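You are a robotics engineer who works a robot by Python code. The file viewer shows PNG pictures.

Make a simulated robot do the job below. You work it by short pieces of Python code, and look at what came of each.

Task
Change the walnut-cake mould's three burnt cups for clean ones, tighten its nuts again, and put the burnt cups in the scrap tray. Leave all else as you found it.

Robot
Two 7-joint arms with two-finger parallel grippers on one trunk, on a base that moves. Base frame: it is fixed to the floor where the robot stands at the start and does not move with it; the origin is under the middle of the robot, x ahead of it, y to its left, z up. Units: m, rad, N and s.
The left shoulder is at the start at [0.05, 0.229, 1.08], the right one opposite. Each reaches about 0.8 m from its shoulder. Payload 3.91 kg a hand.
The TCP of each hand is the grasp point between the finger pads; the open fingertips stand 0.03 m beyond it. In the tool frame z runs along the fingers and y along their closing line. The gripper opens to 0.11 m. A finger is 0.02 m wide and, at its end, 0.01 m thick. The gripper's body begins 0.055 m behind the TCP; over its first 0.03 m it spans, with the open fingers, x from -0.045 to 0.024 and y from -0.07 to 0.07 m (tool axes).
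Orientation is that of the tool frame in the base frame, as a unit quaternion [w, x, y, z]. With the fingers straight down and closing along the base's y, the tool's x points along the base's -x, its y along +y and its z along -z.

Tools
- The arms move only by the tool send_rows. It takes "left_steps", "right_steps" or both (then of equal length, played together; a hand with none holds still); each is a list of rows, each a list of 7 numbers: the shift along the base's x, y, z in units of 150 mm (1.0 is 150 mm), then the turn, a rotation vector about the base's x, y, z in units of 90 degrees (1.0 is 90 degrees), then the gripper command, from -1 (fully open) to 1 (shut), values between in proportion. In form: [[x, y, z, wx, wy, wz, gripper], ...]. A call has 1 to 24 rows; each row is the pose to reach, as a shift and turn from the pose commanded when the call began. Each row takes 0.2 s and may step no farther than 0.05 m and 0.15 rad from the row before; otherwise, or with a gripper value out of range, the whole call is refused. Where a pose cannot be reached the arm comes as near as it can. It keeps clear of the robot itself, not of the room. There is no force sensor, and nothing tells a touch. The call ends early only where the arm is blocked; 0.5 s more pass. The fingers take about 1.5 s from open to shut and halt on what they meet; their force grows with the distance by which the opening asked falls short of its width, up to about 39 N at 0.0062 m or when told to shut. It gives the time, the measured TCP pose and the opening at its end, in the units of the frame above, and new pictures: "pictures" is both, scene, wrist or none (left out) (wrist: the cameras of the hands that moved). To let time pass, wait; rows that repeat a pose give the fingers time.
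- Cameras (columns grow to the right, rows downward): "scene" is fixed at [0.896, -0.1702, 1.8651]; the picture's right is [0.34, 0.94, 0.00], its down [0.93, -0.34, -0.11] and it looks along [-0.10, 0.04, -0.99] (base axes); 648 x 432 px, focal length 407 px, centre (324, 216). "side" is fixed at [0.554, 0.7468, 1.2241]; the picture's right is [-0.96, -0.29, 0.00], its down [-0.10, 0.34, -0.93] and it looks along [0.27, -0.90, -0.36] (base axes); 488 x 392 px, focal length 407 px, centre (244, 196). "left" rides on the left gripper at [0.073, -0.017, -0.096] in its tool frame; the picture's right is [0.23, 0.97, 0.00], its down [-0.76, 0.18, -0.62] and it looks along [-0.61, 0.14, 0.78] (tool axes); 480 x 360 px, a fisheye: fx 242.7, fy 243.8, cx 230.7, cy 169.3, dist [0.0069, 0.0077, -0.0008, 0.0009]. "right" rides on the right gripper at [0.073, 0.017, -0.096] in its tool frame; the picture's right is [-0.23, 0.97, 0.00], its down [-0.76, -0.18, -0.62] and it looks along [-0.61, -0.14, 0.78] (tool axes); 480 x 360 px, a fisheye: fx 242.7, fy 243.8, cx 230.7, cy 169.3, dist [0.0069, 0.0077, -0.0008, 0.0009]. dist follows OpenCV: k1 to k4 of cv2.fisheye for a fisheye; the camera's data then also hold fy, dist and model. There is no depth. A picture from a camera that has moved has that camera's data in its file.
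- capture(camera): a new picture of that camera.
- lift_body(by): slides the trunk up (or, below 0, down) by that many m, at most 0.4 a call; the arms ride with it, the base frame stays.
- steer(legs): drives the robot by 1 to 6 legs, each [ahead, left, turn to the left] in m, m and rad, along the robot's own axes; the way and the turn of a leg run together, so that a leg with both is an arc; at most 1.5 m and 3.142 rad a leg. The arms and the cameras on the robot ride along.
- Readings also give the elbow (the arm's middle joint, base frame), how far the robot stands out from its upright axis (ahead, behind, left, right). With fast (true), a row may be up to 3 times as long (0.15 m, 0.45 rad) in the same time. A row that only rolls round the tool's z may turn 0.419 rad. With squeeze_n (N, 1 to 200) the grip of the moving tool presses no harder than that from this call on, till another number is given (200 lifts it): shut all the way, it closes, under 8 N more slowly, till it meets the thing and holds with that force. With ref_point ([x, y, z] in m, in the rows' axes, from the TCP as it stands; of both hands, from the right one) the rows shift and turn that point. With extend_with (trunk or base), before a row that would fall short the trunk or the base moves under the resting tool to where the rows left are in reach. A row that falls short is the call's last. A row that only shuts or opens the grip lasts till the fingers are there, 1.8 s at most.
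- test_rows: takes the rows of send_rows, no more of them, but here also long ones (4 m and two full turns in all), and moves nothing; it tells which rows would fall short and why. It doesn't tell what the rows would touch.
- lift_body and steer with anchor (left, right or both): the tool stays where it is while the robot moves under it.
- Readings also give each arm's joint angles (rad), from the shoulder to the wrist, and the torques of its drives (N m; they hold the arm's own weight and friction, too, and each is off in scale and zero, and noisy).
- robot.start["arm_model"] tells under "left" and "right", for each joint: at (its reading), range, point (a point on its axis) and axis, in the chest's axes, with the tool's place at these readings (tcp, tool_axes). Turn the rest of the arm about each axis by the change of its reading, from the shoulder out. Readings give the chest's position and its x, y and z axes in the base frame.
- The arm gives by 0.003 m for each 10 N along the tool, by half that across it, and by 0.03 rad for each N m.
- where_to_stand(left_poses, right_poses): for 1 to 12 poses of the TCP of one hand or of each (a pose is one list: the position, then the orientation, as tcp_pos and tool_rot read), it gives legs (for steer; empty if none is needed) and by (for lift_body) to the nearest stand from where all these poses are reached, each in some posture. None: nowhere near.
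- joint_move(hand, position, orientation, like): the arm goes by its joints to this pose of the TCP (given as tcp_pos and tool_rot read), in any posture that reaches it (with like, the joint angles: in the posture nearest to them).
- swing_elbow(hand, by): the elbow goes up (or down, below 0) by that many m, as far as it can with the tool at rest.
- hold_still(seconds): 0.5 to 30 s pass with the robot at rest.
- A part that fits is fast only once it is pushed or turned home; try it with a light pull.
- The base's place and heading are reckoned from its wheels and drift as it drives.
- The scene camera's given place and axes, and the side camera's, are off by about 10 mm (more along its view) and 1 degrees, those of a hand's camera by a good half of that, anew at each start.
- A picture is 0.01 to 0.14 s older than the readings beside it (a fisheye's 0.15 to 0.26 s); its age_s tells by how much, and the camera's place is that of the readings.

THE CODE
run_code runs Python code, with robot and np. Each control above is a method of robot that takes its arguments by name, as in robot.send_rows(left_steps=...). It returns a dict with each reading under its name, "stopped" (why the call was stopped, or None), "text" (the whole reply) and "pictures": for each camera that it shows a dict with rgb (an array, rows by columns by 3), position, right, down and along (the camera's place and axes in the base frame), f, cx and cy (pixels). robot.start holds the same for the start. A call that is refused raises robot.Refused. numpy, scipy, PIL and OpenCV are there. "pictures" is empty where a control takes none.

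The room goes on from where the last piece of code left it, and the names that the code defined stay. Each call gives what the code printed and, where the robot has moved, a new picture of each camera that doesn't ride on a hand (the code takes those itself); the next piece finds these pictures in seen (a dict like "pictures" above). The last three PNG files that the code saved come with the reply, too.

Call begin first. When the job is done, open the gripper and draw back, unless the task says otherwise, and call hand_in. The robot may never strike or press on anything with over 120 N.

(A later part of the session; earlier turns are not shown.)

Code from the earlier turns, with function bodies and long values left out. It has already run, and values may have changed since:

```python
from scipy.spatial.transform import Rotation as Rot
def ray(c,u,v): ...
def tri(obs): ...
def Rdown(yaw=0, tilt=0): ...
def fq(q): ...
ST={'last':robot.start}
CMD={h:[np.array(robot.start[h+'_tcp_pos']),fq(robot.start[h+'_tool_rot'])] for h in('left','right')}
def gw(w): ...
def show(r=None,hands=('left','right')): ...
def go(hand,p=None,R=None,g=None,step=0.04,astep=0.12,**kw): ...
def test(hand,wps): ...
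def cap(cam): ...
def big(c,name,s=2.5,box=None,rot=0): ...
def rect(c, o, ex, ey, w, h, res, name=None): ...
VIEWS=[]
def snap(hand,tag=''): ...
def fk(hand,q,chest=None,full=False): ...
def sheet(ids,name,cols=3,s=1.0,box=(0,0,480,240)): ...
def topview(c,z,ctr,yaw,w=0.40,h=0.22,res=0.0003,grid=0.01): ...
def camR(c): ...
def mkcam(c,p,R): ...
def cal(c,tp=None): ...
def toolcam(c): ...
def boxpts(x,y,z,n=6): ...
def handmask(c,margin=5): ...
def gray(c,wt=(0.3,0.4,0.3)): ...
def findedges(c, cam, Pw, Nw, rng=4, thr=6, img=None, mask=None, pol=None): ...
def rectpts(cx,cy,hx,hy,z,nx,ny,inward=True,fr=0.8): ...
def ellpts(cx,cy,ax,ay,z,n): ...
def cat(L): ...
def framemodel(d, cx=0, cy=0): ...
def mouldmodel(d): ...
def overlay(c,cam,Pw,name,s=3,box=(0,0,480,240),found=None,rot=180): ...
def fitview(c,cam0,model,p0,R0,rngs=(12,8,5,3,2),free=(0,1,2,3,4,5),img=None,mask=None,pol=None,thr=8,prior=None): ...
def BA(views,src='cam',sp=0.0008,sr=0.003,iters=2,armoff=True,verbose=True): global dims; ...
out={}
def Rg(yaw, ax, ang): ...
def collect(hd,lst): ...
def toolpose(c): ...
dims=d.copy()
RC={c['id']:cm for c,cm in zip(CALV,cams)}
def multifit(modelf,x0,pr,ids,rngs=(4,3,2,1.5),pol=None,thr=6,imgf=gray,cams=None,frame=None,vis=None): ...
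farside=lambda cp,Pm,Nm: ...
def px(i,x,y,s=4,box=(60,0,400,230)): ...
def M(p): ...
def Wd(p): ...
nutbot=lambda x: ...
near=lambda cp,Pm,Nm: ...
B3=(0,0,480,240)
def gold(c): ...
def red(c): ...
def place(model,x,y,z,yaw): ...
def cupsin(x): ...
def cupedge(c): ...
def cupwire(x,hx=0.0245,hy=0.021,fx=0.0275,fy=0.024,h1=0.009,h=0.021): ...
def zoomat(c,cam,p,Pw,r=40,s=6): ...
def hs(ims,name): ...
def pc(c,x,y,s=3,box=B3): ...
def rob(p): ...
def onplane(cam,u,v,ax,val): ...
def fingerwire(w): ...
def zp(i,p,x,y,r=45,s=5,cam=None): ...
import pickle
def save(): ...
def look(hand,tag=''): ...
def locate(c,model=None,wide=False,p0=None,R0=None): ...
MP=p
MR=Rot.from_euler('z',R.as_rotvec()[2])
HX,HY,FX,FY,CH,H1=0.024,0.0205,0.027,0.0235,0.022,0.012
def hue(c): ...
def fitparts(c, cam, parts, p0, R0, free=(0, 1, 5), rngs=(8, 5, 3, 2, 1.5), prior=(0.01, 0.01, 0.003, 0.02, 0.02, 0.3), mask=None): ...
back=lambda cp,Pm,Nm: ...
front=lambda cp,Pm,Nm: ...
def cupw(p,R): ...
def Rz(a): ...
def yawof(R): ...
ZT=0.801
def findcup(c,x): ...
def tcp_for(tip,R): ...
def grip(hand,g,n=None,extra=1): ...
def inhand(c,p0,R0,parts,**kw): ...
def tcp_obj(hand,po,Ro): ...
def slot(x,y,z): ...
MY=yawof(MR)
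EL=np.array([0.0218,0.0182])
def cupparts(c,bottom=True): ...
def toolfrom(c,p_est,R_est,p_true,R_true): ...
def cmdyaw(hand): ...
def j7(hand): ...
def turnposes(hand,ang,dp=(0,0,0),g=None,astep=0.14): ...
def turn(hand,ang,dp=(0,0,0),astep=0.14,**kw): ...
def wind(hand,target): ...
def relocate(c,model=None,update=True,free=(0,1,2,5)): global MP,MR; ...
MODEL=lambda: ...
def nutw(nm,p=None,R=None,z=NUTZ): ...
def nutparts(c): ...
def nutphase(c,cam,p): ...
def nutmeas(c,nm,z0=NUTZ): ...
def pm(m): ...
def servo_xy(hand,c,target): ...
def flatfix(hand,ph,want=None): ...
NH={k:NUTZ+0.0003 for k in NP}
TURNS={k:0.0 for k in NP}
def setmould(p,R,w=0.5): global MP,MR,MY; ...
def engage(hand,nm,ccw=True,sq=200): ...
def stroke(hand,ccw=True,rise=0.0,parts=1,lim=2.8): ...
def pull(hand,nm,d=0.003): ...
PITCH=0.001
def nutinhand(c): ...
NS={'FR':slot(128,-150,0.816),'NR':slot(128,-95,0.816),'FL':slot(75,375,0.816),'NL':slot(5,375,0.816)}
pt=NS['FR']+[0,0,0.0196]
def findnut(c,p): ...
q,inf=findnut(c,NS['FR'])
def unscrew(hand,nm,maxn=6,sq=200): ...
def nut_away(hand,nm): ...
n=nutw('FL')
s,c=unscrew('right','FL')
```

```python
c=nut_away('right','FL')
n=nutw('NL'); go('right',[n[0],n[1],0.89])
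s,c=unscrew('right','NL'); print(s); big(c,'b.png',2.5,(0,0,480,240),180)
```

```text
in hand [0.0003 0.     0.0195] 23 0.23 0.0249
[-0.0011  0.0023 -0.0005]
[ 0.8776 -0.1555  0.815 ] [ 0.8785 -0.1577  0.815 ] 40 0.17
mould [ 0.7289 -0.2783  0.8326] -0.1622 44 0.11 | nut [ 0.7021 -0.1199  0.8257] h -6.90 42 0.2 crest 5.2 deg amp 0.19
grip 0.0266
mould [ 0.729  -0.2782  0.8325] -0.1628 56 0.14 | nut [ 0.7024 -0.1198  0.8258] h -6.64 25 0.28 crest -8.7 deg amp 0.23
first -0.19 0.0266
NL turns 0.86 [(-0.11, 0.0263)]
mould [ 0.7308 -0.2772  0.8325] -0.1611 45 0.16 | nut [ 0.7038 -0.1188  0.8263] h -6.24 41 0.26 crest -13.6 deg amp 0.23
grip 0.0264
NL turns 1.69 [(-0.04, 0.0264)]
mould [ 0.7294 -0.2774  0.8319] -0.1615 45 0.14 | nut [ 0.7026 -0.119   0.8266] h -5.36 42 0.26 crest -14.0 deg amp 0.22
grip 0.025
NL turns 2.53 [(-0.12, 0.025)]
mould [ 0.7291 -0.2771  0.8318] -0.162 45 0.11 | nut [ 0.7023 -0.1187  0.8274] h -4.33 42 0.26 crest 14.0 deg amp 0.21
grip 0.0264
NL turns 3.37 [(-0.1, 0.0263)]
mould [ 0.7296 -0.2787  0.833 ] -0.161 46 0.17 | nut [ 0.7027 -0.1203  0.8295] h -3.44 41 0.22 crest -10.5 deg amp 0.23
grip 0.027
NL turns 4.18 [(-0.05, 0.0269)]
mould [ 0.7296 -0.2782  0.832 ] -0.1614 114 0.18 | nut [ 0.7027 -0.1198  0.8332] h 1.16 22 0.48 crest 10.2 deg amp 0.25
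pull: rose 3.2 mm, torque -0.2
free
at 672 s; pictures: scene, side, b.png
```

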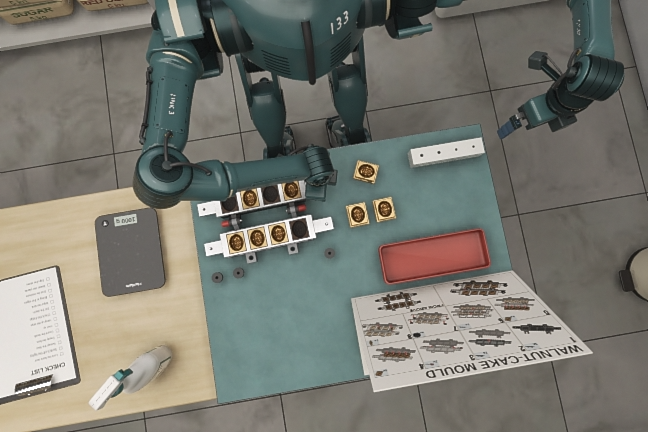

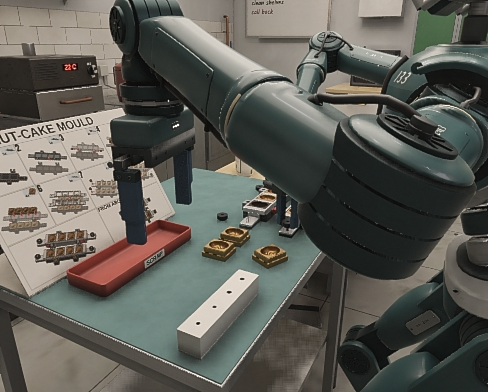

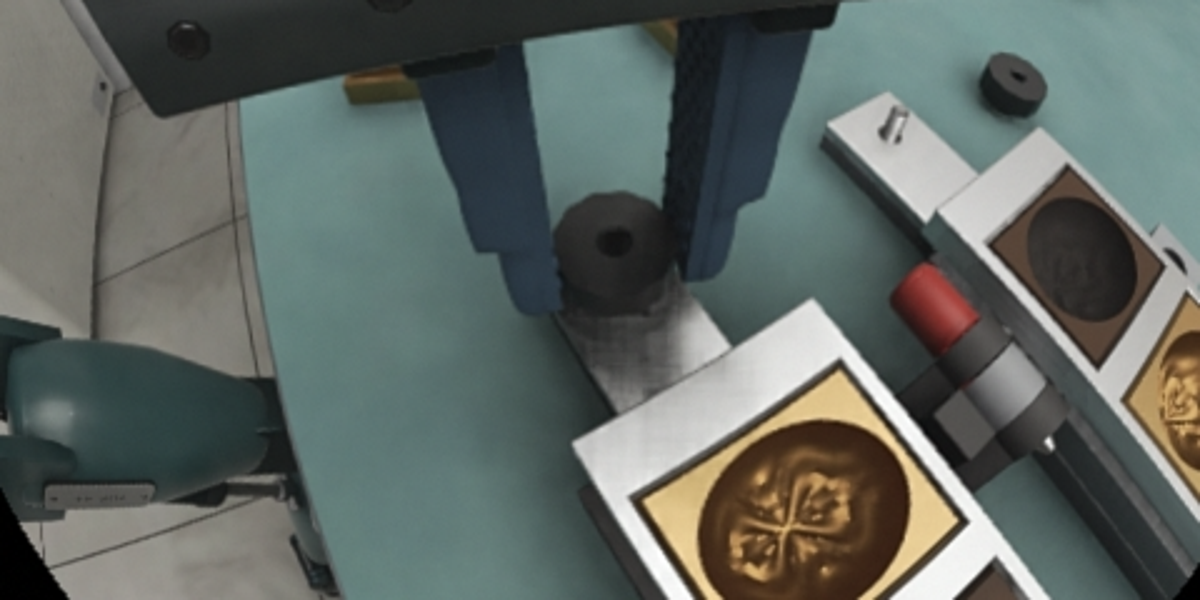

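```python
c=nut_away('right','NL')
def mw(x,y,z=0): return Wd([x/1000,y/1000,z/1000])
def tool_in_mould(c,model=None):
    p,R,inf=fitview(c,cal(c),model or MODEL(),MP,MR,rngs=(6,4,2,1.5),prior=[0.004,0.004,0.001,0.0015,0.0015,0.01])
    tp,tR=toolpose(c); return R.inv().apply(tp-p),R.inv()*tR,p,R,inf
RF=Rdown(MY-np.pi/2)
go('right',mw(30,0,110),RF,gw(0.074)); c=look('right'); tm,Rm_,p,R,inf=tool_in_mould(c); print(p,R.as_rotvec(),inf['N'],inf['med']); setmould(p,R,0.6)
go('right',mw(52,0,42),Rdown(MY-np.pi/2),step=0.02); c=look('right'); tm,Rm_,p,R,inf=tool_in_mould(c); print(p,R.as_rotvec(),inf['N'],inf['med']); setmould(p,R,0.4)
print(tm*1000,(Rm_*Rdown(-np.pi/2).inv()).as_rotvec()*1000); show(hands=['right'])
overlay(c,cal(c),R.apply(MODEL()[0])+p,'a.png');
```

```text
in hand [0.0007 0.     0.0195] 25 0.25 0.0269
[ 0.0002  0.0012 -0.0008]
[ 0.8686 -0.2082  0.815 ] [ 0.8701 -0.21    0.815 ] 40 0.21
[ 0.7293 -0.2769  0.8321] [-0.0003 -0.0003 -0.1588] 290 0.09608726759322045
[ 0.7298 -0.2786  0.8332] [-0.0027 -0.0026 -0.1594] 265 0.13610784356773678
[51.9335  1.384  40.6996] [-2.4357 -0.7444 -0.5577]
right [ 0.7805 -0.2854  0.8742] [0.003 0.761 0.649 0.   ] w 0.0733 q [1.901, 0.66, -2.19, 1.852, -1.421, 1.114, -0.497] tq [10.06, -0.3, 6.46, -1.81, -0.06, -0.07, -0.02]
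stopped None clock 687.8
at 688 s; pictures: scene, side, a.png
```

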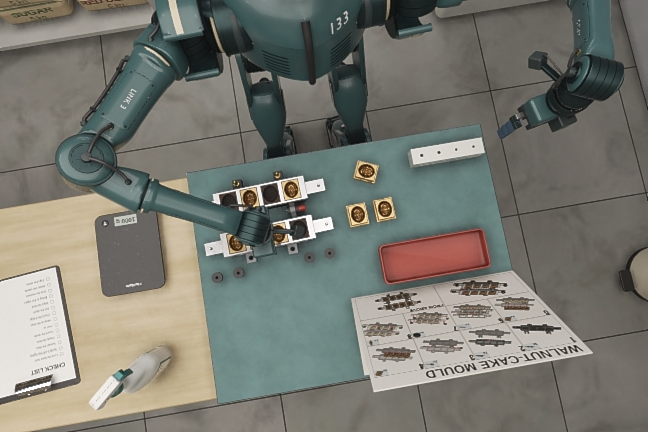

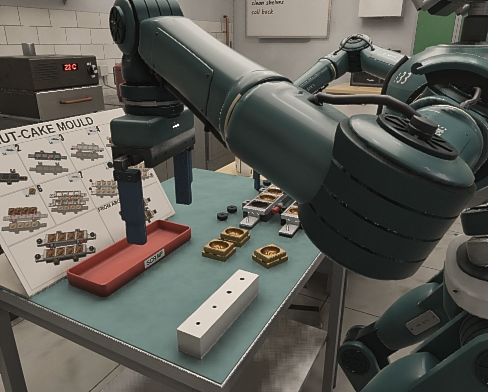

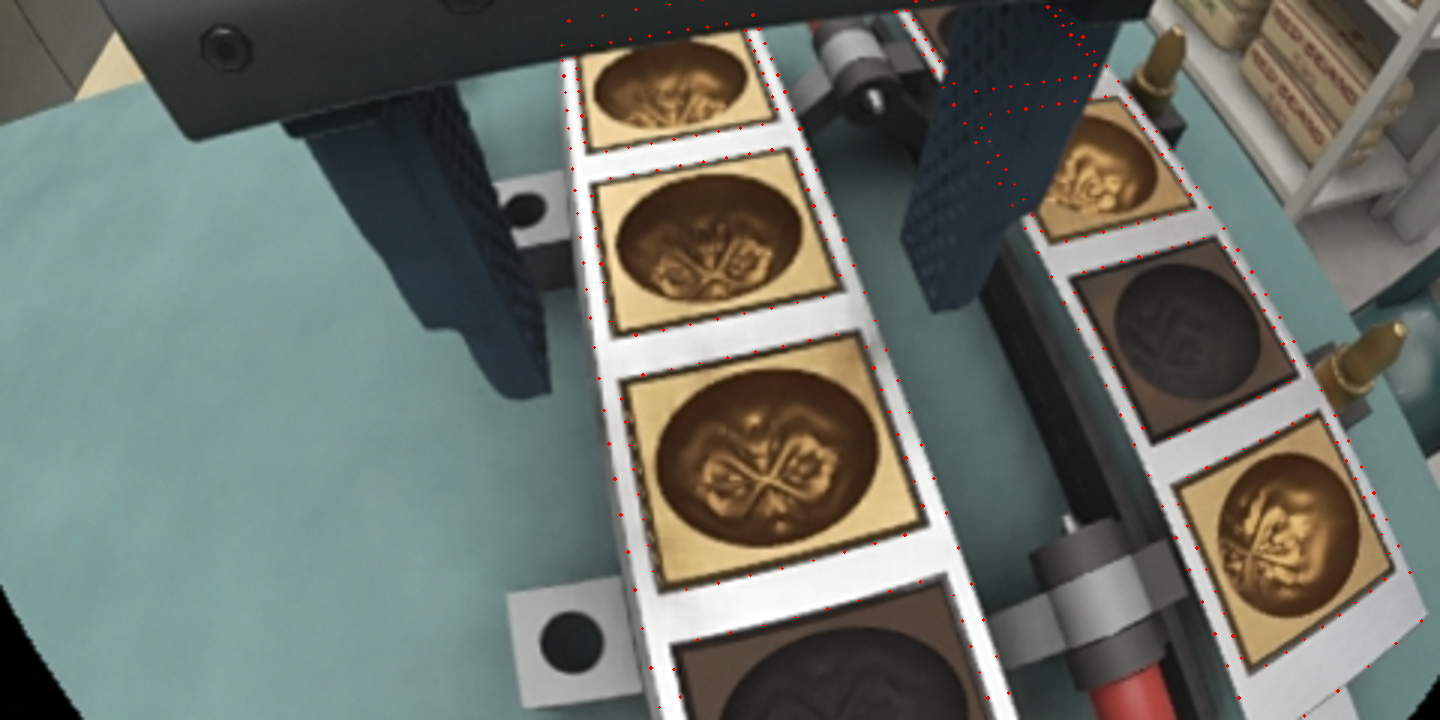

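```python
def nudge(hand,tm,target,Rm_=None,Rt=None,gain=0.8,z=True,rot=(0,0,1)):
    d=MR.apply((np.array(target)/1000-tm))*gain
    if not z: d[2]=0
    R=CMD[hand][1]
    if Rm_ is not None: R=Rot.from_rotvec(MR.apply((Rt*Rm_.inv()).as_rotvec()*np.array(rot))*gain)*R
    return CMD[hand][0]+d,R
p_,R_=nudge('right',tm,(52,0,22.7),gain=1.0); go('right',p_,R_,step=0.006); c=look('right'); tm,Rm_,p,R,inf=tool_in_mould(c); print(tm*1000,(Rm_*Rdown(-np.pi/2).inv()).as_rotvec()*1000)
print('w',grip('right',1,200)); c=look('right'); tm,Rm_,p,R,inf=tool_in_mould(c); print(tm*1000,(Rm_*Rdown(-np.pi/2).inv()).as_rotvec()*1000,ST['last']['right_joint torques'])
def frame_in_hand(c,p0=None,R0=None):
    p0=np.array([0,0,0.0225]) if p0 is None else p0; R0=Rdown(-np.pi/2).inv() if R0 is None else R0
    return fitview(c,toolcam(c),framemodel(dims),p0,R0,rngs=(5,3,2,1.5),prior=[0.003,0.002,0.002,0.01,0.03,0.01])
ph,Rh,inf=frame_in_hand(c); print('in hand',ph*1000,(Rh*Rdown(-np.pi/2)).as_rotvec()*1000,inf['N'],inf['med'])
pF=CMD['right'][0].copy(); ims=[]
for dz in(0.003,0.007):
    r=go('right',pF+[0,0,dz],step=0.002); c=look('right'); ph,Rh,inf=frame_in_hand(c,ph,Rh)
    print(dz,(toolpose(c)[0]-pF)*1000,ST['last']['right_joint torques'],'in hand',ph*1000,(Rh*Rdown(-np.pi/2)).as_rotvec()*1000,inf['N'],inf['med'])
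big(c,'a.png',3,(0,0,480,240),180)
```

```text
[50.7636  0.0981 23.6496] [-3.1048 -0.9894  0.0189]
w 0.0585
[51.8716  0.1513 24.1892] [2.077  0.0615 0.1561] [9.84, -0.72, 6.28, -1.57, -0.05, -0.06, -0.01]
in hand [-0.1043  0.0797 23.876 ] [ 2.804   2.3122 -1.4818] 113 0.14085676327289304
0.003 [-1.0518  0.8661  2.2285] [10.4, -1.05, 6.91, -1.83, -0.08, -0.07, -0.03] in hand [-0.13    0.0739 24.0337] [ 6.7337  2.4006 -1.4267] 113 0.18362034205067723
0.007 [-0.6319  0.683   5.9761] [10.36, -0.55, 6.88, -1.81, -0.08, -0.07, -0.01] in hand [-0.0885  0.0882 23.9498] [ 6.9426  2.3085 -1.3522] 113 0.16873441458331107
at 694 s; pictures: scene, side, a.png
```

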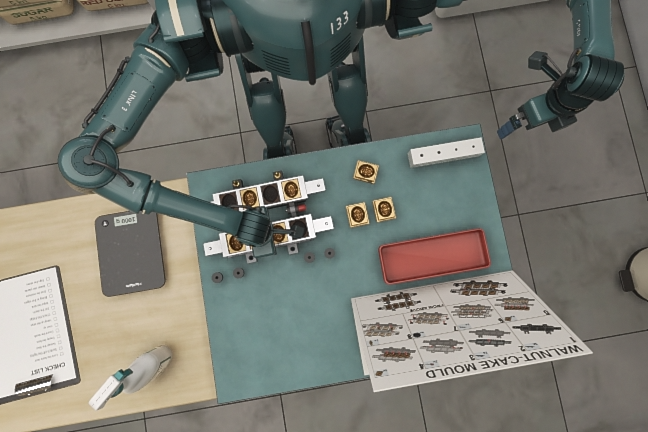

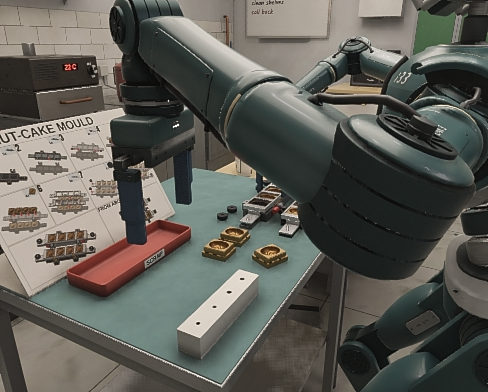

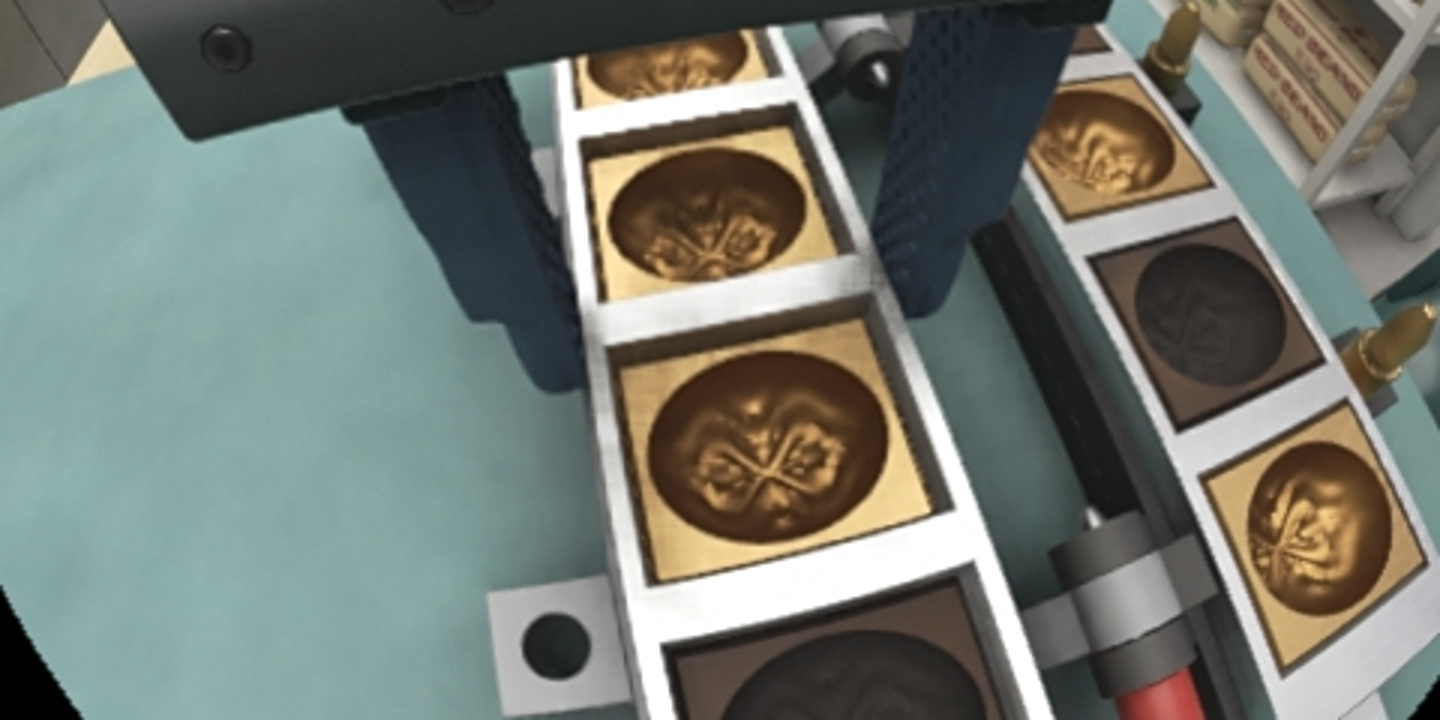

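```python
for dz in(0.012,0.02):
    r=go('right',pF+[0,0,dz],step=0.003); print(dz,(np.array(r['right_tcp_pos'])-pF)*1000,r['right_joint torques'])
go('right',pF+[0,0,0.055],step=0.008); c=look('right'); ph,Rh,inf=frame_in_hand(c,ph,Rh); print('in hand',ph*1000,(Rh*Rdown(-np.pi/2)).as_rotvec()*1000,inf['N'],inf['med'])
big(c,'a.png',3,(0,0,480,240),180)
FP=slot(200,0,0.826); pt=FP+[0,0,ph[2]]
t=test('right',[([pt[0],pt[1],pF[2]+0.055],CMD['right'][1]),(pt,CMD['right'][1])])
if 'every' in t['text'] and abs(ph[2]-0.024)<0.002:
    go('right',[pt[0],pt[1],pF[2]+0.055],step=0.02); go('right',pt+[0,0,0.008],step=0.01)
    for dz in(0.003,0.0005,-0.002):
        r=go('right',pt+[0,0,dz],step=0.002); c=look('right'); ph2,Rh2,inf=frame_in_hand(c,ph,Rh); print(dz,(toolpose(c)[0]-pt)*1000,ST['last']['right_joint torques'],ph2*1000,(Rh2*Rdown(-np.pi/2)).as_rotvec()*1000)
```

```text
0.012 [-0.556   0.8142 11.7285] [10.38, -0.35, 6.93, -1.81, -0.04, -0.03, -0.08]
0.02 [ 0.244   1.8142 18.4285] [10.43, -0.48, 6.97, -2.38, -0.03, -0.01, -0.08]
in hand [-0.149   0.1181 23.973 ] [ 7.2723  1.9177 -1.7107] 113 0.22498337416945435
every row is in reach
0.003 [-1.1146  1.9341  1.4419] [13.64, -0.43, 6.14, -3.14, -0.06, -0.06, -0.01] [-0.1356  0.1021 23.921 ] [ 7.184   2.2014 -1.4255]
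0.0005 [-0.243   1.0052  0.1918] [13.63, 0.34, 6.15, -3.12, -0.07, -0.07, -0.01] [-0.1427  0.098  23.9415] [ 6.9511  2.0484 -1.3477]
-0.002 [-1.8472  1.1973 -1.4246] [11.96, 0.49, 5.2, -2.16, -0.06, -0.19, 0.0] [-0.1449  0.0962 23.9493] [ 7.0222  2.115  -1.4183]
at 704 s; pictures: scene, side, a.png
```

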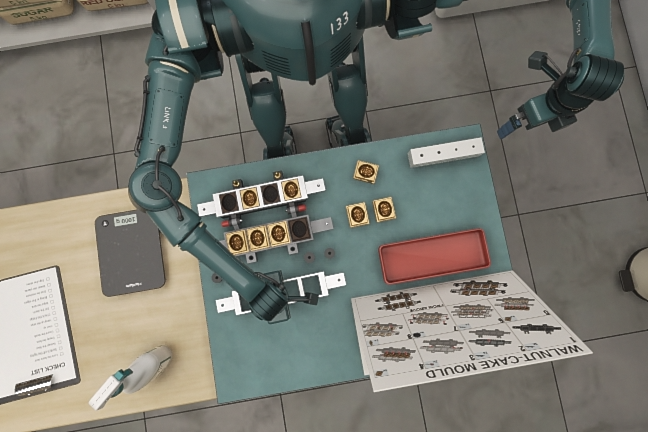

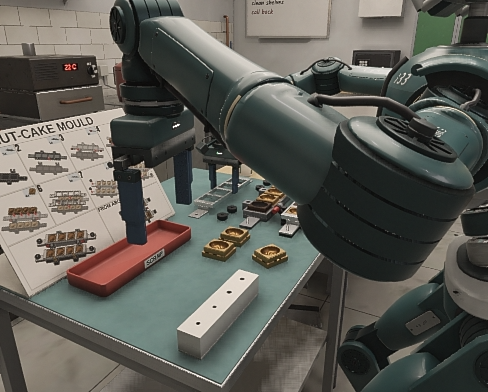

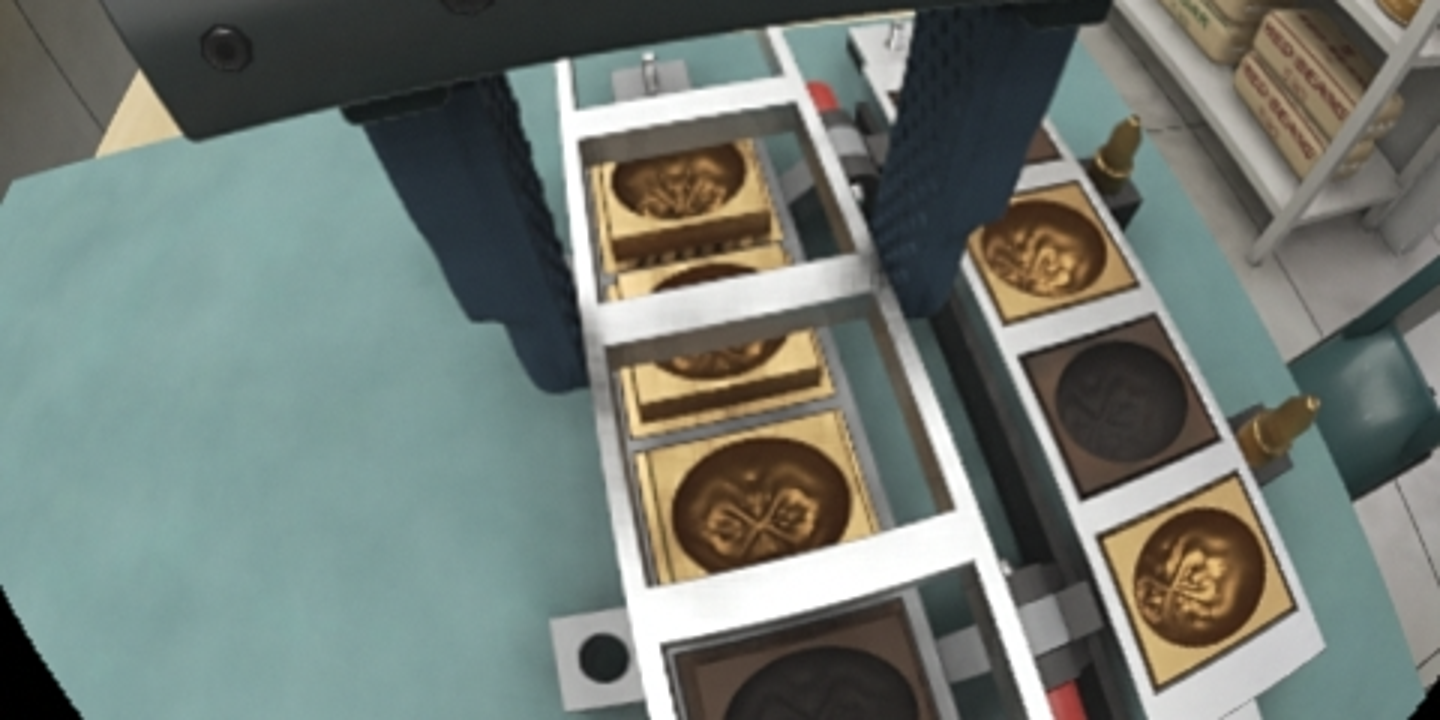

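```python
go('right',pt+[0,0,-0.0015]); grip('right',gw(0.074)); go('right',pt+[0,0,0.04],step=0.01); c=look('right')
pfr,Rfr,inf=fitview(c,cal(c),framemodel(dims),FP,Rz(MY),rngs=(6,4,2,1.5),prior=[0.004,0.004,0.002,0.003,0.003,0.01]); print(pfr,Rfr.as_rotvec(),inf['N'],inf['med'])
def cupmodel(lst):
    return cat([ellpts(sx*0.052,(k-1.5)*0.054,EL[0],EL[1],0,32) for sx,k in lst])
MODEL=lambda: cat([framemodel(dims,-0.052),cupmodel([(1,0),(1,1),(1,2)])])
go('right',mw(52,81,70),Rdown(MY-np.pi/2),gw(0.06)); go('right',mw(52,75,42),step=0.015); c1=look('right'); tm,Rm_,p,R,inf=tool_in_mould(c1); print(p,R.as_rotvec(),inf['N'],inf['med'])
def refcam(c,model=None):
    tm,Rm_,p,R,inf=tool_in_mould(c,model); cm=cal(c); dR=MR*R.inv(); RC[c['id']]=mkcam(c,dR.apply(cm['position']-p)+MP,dR*camR(cm)); return RC[c['id']]
refcam(c1); big(c1,'a.png',3,(0,0,480,240),180)
go('right',mw(52,81,60),Rdown(MY-0.3)); c2=look('right'); refcam(c2); big(c2,'b.png',3,(0,0,480,240),180)
go('right',mw(25,81,60),Rdown(MY-2.0));go('right',mw(25,81,60),Rdown(MY-np.pi)); c3=look('right'); refcam(c3); big(c3,'c.png',3,(0,0,480,240),180)
```

```text
[ 0.9262 -0.3078  0.8243] [ 0.0004  0.0001 -0.1577] 166 0.13860224407835986
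[ 0.729  -0.278   0.8319] [-0.0003 -0.0001 -0.1648] 101 0.10871174226075528
at 719 s; pictures: scene, side, a.png, b.png, c.png
```

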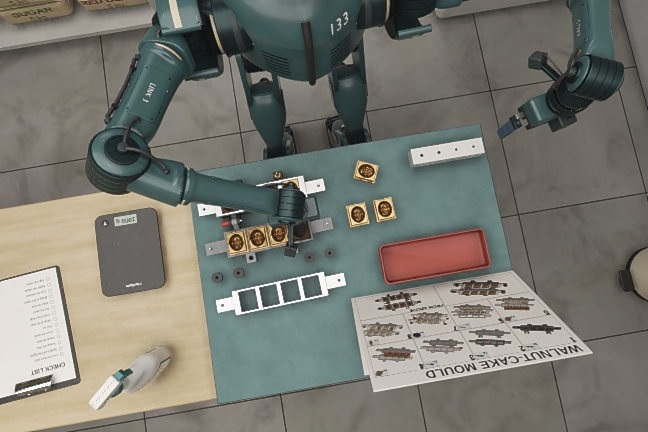

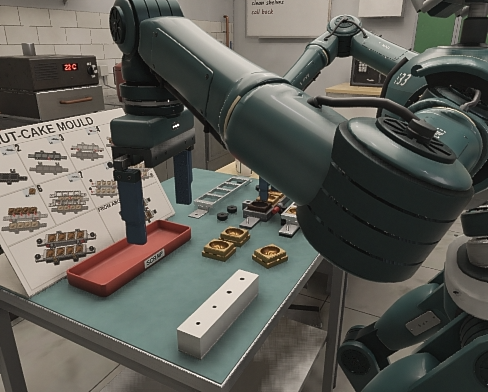

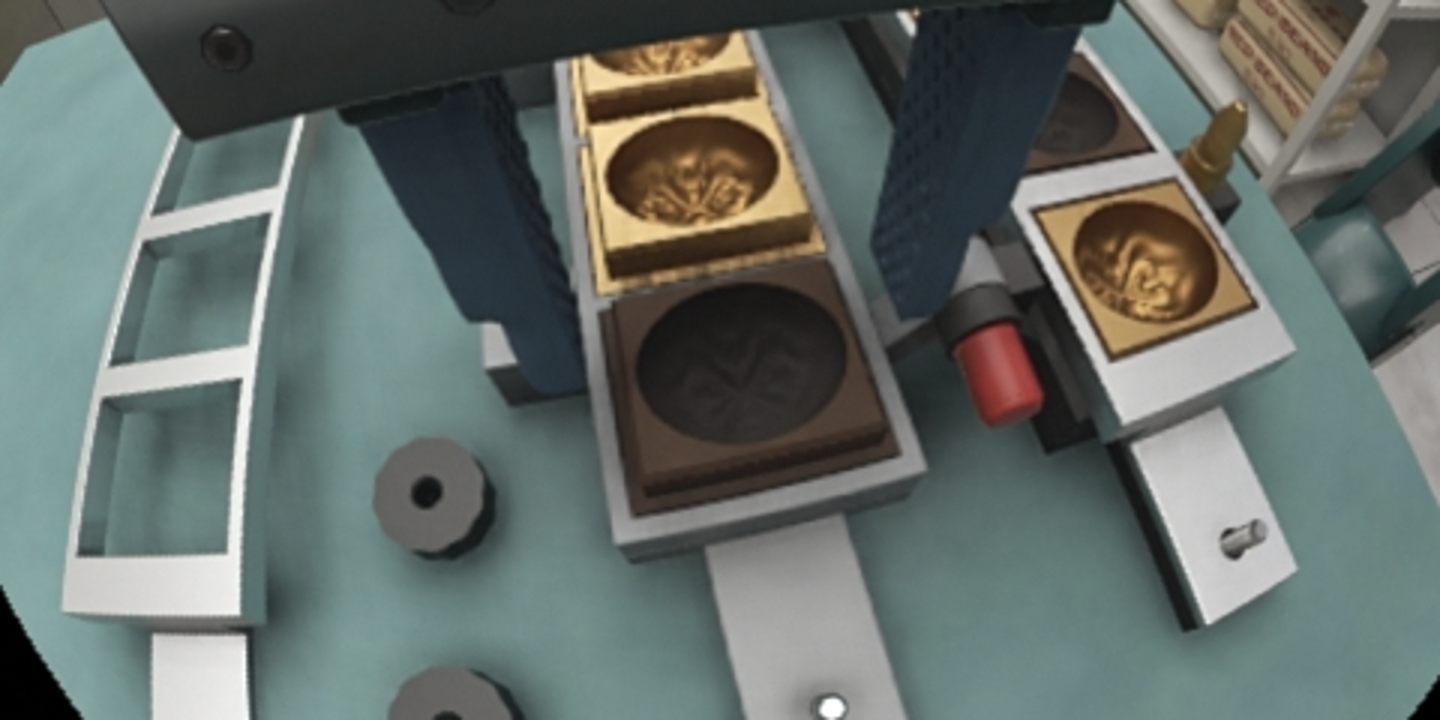

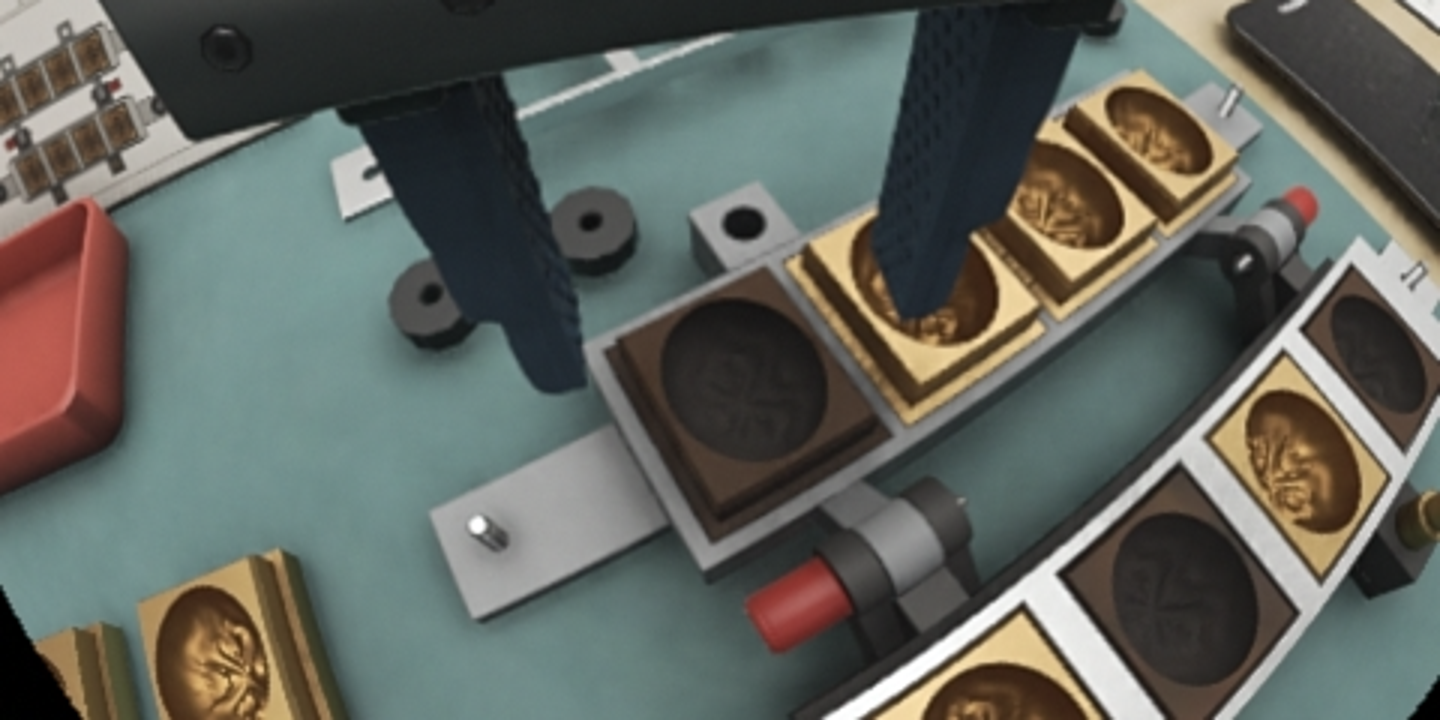

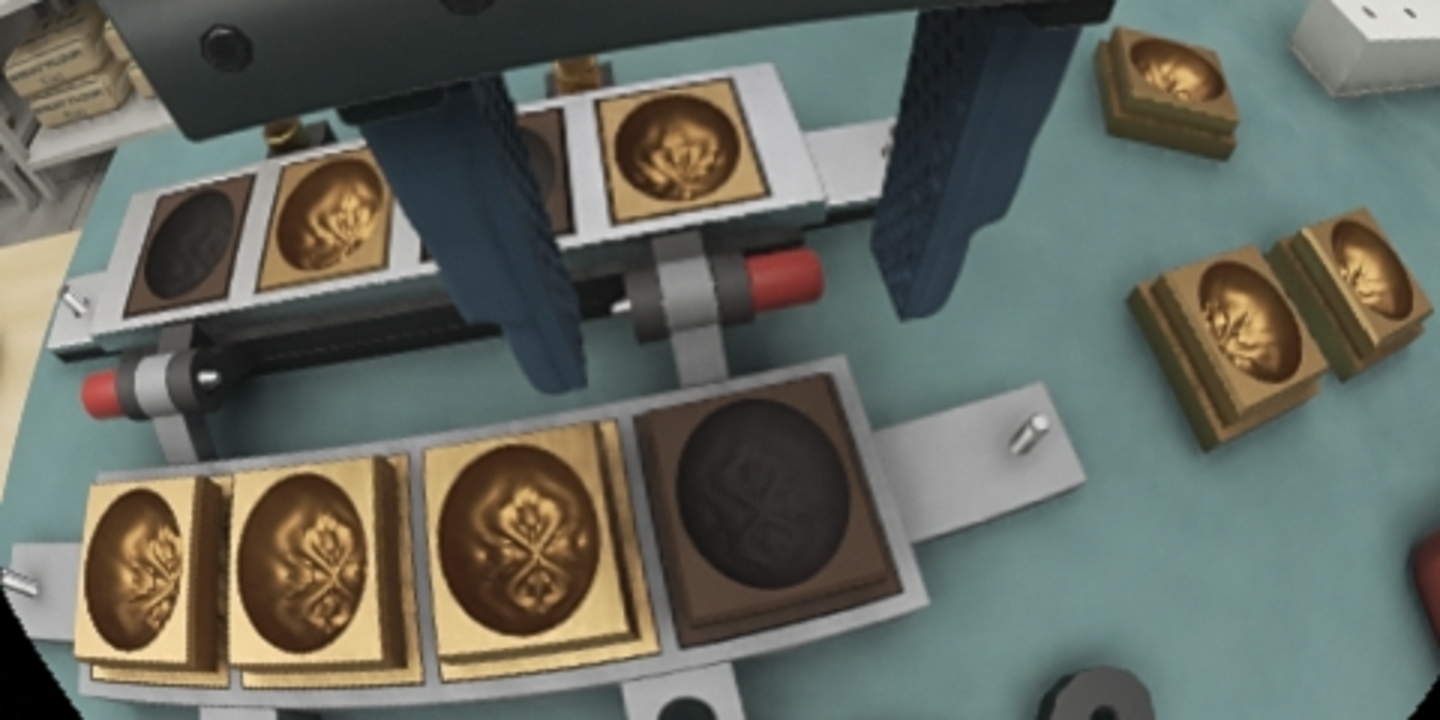

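```python
MPo,MRo=out['cam'][1],out['cam'][2]
st=pickle.load(open('state.pkl','rb')); MPo,MRo=st['MP'],st['MR']
q=MRo.apply([0,-0.08,0])+MPo
Mo=lambda p: MRo.inv().apply(p-MPo)*1000
for nm,o in dict(a=[(17,163,233),(19,230,275),(13,217,162)],b=[(17,180,307),(19,300,265),(13,140,172)]).items():
    p,e=tri([zp(i,q,x,y) for i,x,y in o]); print(nm,Mo(p),e)
i1,i2,i3=c1['id'],c2['id'],c3['id']
def p3(i,x,y): return px(i,x,y,3,B3)
for nm,o in dict(rimLnear=[(i1,927,467),(i2,703,571),(i3,845,355)],rimLfar=[(i1,620,545),(i2,582,347),(i3,929,603)],flangeLnear=[(i1,900,455),(i2,711,540)],flangeLfar=[(i1,633,516),(i2,605,351),(i3,902,593)],lug=[(i2,688,214),(i3,737,662)]).items():
    p,e=tri([p3(*a) for a in o]); print(nm,M(p)*1000,e)
def ony(i,x,y,yy):
    o,d=ray(*p3(i,x,y)); o=M(o); d=MR.inv().apply(d); return (o+d*(yy-o[1])/d[1])*1000
print(ony(i1,889,347,0.081),ony(i1,930,322,0.081),ony(i1,868,305,0.069),ony(i2,815,505,0.081),ony(i2,862,481,0.069),ony(i2,845,529,0.081),ony(i2,893,500,0.069))
q=mw(15,75,-5)
hs([zoomat(VIEWS[i],RC[i],q,np.array([mw(x,y,z) for y in(69,81) for x,z in((10,-4),(15,-8),(20,-12))]),40,6) for i in(i1,i2,i3)],'a.png')
```

```text
a [  8.5953 -80.3267   0.2502] [0.0006, 0.0001, 0.0006]
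b [  8.9403 -69.2253   0.3784] [0.0009, 0.0007, 0.0004]
rimLnear [ 18.8216 110.5609 -11.1945] [0.0006, 0.0004, 0.0004]
rimLfar [ 84.0121 110.8128 -12.0431] [0.0006, 0.0005, 0.0001]
flangeLnear [ 23.7156 106.0482  -9.9652] [0.0001, 0.0001]
flangeLfar [ 80.0629 105.6498 -11.7687] [0.0002, 0.0001, 0.0001]
lug [88.5774 70.5497 13.945 ] [0.0038, 0.0038]
[ 17.6363  81.     -10.2221] [ 9.2354 81.     -2.5806] [ 18.6573  69.     -10.7226] [ 19.3417  81.     -12.7698] [ 17.9749  69.     -10.7647] [ 9.1751 81.     -1.3936] [ 8.6486 69.      0.128 ]
at 719 s; pictures: a.png
```

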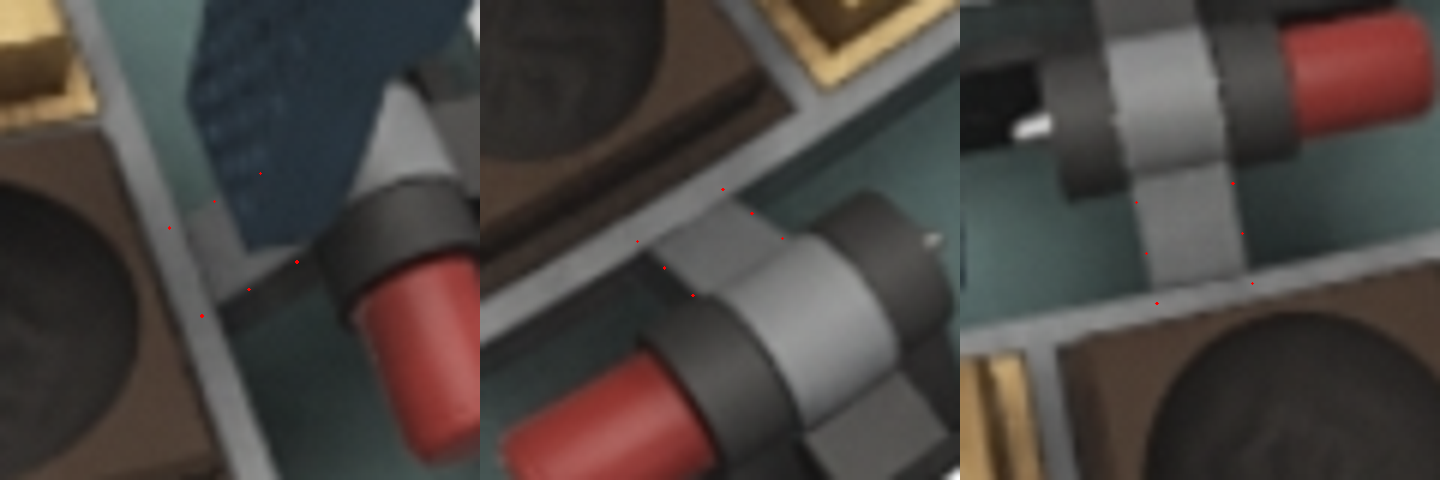

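```python
RM90=Rdown(-np.pi/2)
def servo(hand,target,Rt=RM90,tol=0.45,n=4,model=None,z=True,ztol=0.9,verbose=True):
    for i in range(n+1):
        c=look(hand); tm,Rm_,p,R,inf=tool_in_mould(c,model); e=np.array(target)-tm*1000; er=(Rt*Rm_.inv()).as_rotvec()*1000
        if verbose: print('  servo',np.round(tm*1000,2),np.round(er,1),inf['N'],round(inf['med'],2))
        if (np.abs(e[:2]).max()<tol and (abs(e[2])<ztol or not z) and abs(er[2])<5) or i==n: return c,tm,Rm_
        assert np.abs(e).max()<5
        go(hand,*nudge(hand,tm,target,Rm_,Rt,0.8,z))
go('right',mw(52,92,60),Rdown(MY-np.pi/2),gw(0.057)); go('right',mw(52,92,36),step=0.012)
c,tm,Rm_=servo('right',(52,92,36),tol=0.8)
go('right',CMD['right'][0]+[0,0,-0.0148],step=0.004); c=look('right'); tm,Rm_,p,R,inf=tool_in_mould(c); print(tm*1000,ST['last']['right_joint torques'])
print('w',grip('right',1,30)); pC=CMD['right'][0].copy()
for dz in(0.003,0.007,0.013):
    r=go('right',pC+[0,0,dz],step=0.002); c=look('right'); tm,Rm_,p,R,inf=tool_in_mould(c); print(dz,tm*1000,ST['last']['right_joint torques'],r['right_width'])
    if dz==0.003 and tm[2]<0.0225: break
big(c,'a.png',3,(0,0,480,240),180)
```

```text
servo [51.8  94.03 34.97] [ 9.4  1.  -4.4] 73 0.1
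  servo [51.55 92.4  36.87] [ 9.5  3.4 -4.7] 77 0.09
[51.2911 91.5949 20.9766] [10.74, 1.02, 6.36, -1.84, -0.07, -0.05, -0.02]
w 0.0497
0.003 [51.169  92.0711 24.1497] [10.47, 0.77, 6.79, -2.21, -0.01, -0.1, -0.04] 0.0497
0.007 [51.2364 92.1561 28.1318] [10.58, 0.3, 6.55, -2.27, -0.08, -0.08, 0.0] 0.0497
0.013 [51.138  92.0077 34.2516] [10.55, 0.29, 6.68, -2.37, -0.08, -0.06, -0.02] 0.0497
at 731 s; pictures: scene, side, a.png
```

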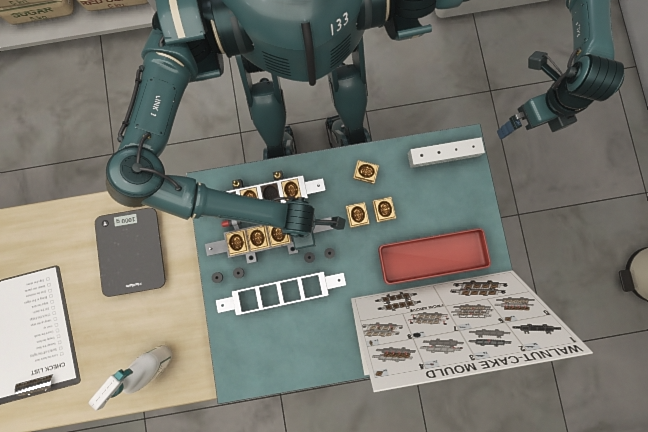

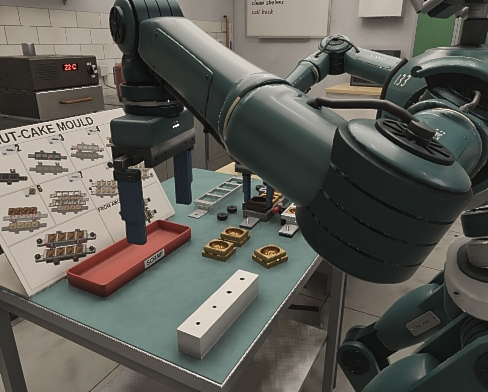

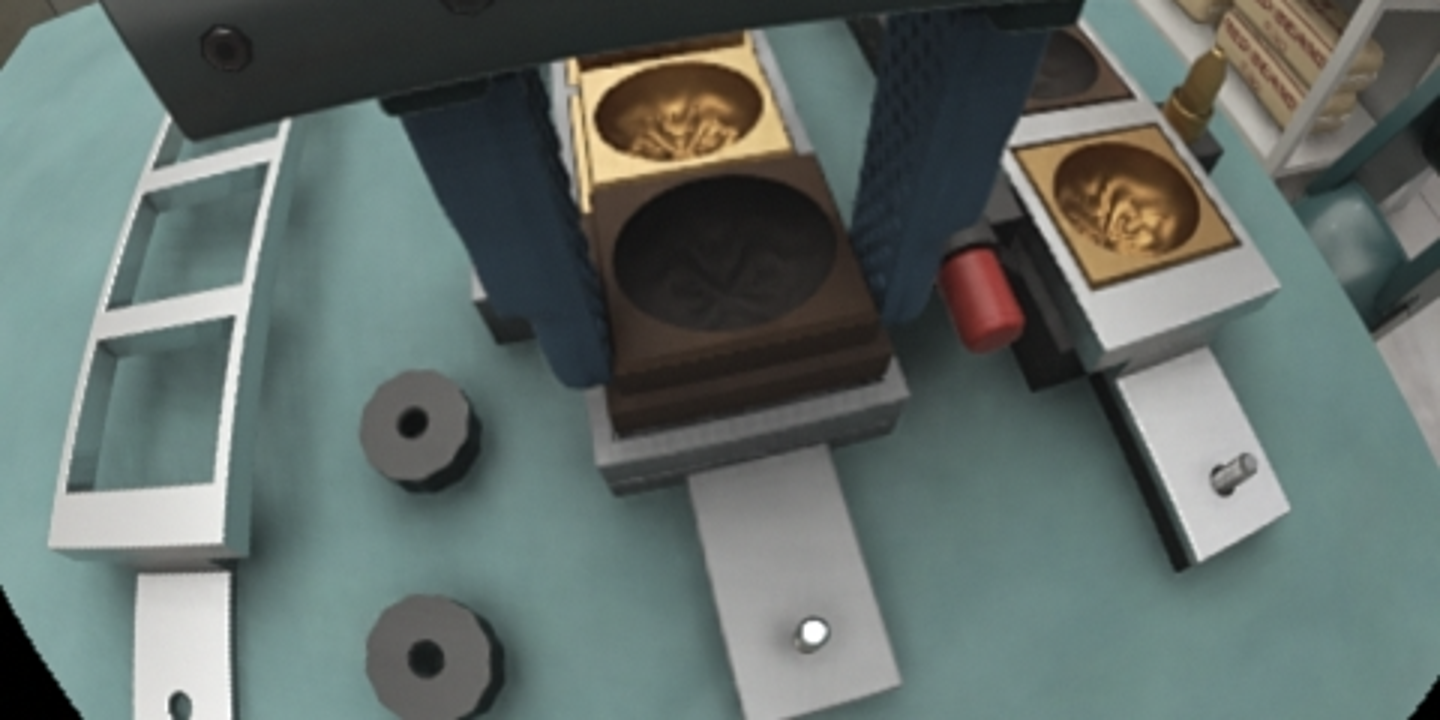

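```python
BURNT=[]
def park_burnt(hand,x,y,dy,zin=0.021,yaw=None):
    p0=CMD[hand][0].copy(); go(hand,[p0[0],p0[1],0.895],step=0.012)
    pt=slot(x,y+dy,ZT+CH+zin); go(hand,[pt[0],pt[1],0.895],step=0.025); go(hand,pt+[0,0,0.005],step=0.012); r=go(hand,pt+[0,0,-0.0015],step=0.002)
    print('down',(np.array(r[hand+'_tcp_pos'])-pt)*1000,r[hand+'_joint torques'],r[hand+'_width'])
    grip(hand,gw(0.062)); go(hand,pt+[0,0,0.045],step=0.012); c=look(hand); BURNT.append(np.append(slot(x,y,ZT+CH),MY)); return c
c=park_burnt('right',122,215,11); big(c,'a.png',2.5,(0,0,480,240),180)
go('right',mw(52,75,60)); c1=look('right'); refcam(c1)
go('right',mw(52,45,45)); c2=look('right'); refcam(c2)
hs([zoomat(c,RC[c['id']],mw(52,81,-12),mw(52,81,-12)[None],70,5) for c in(c1,c2)],'b.png')
```

```text
down [-0.8721  2.3017 -0.    ] [10.92, 1.23, 4.93, -3.4, -0.34, -0.37, -0.07] 0.0497
at 742 s; pictures: scene, side, a.png, b.png
```

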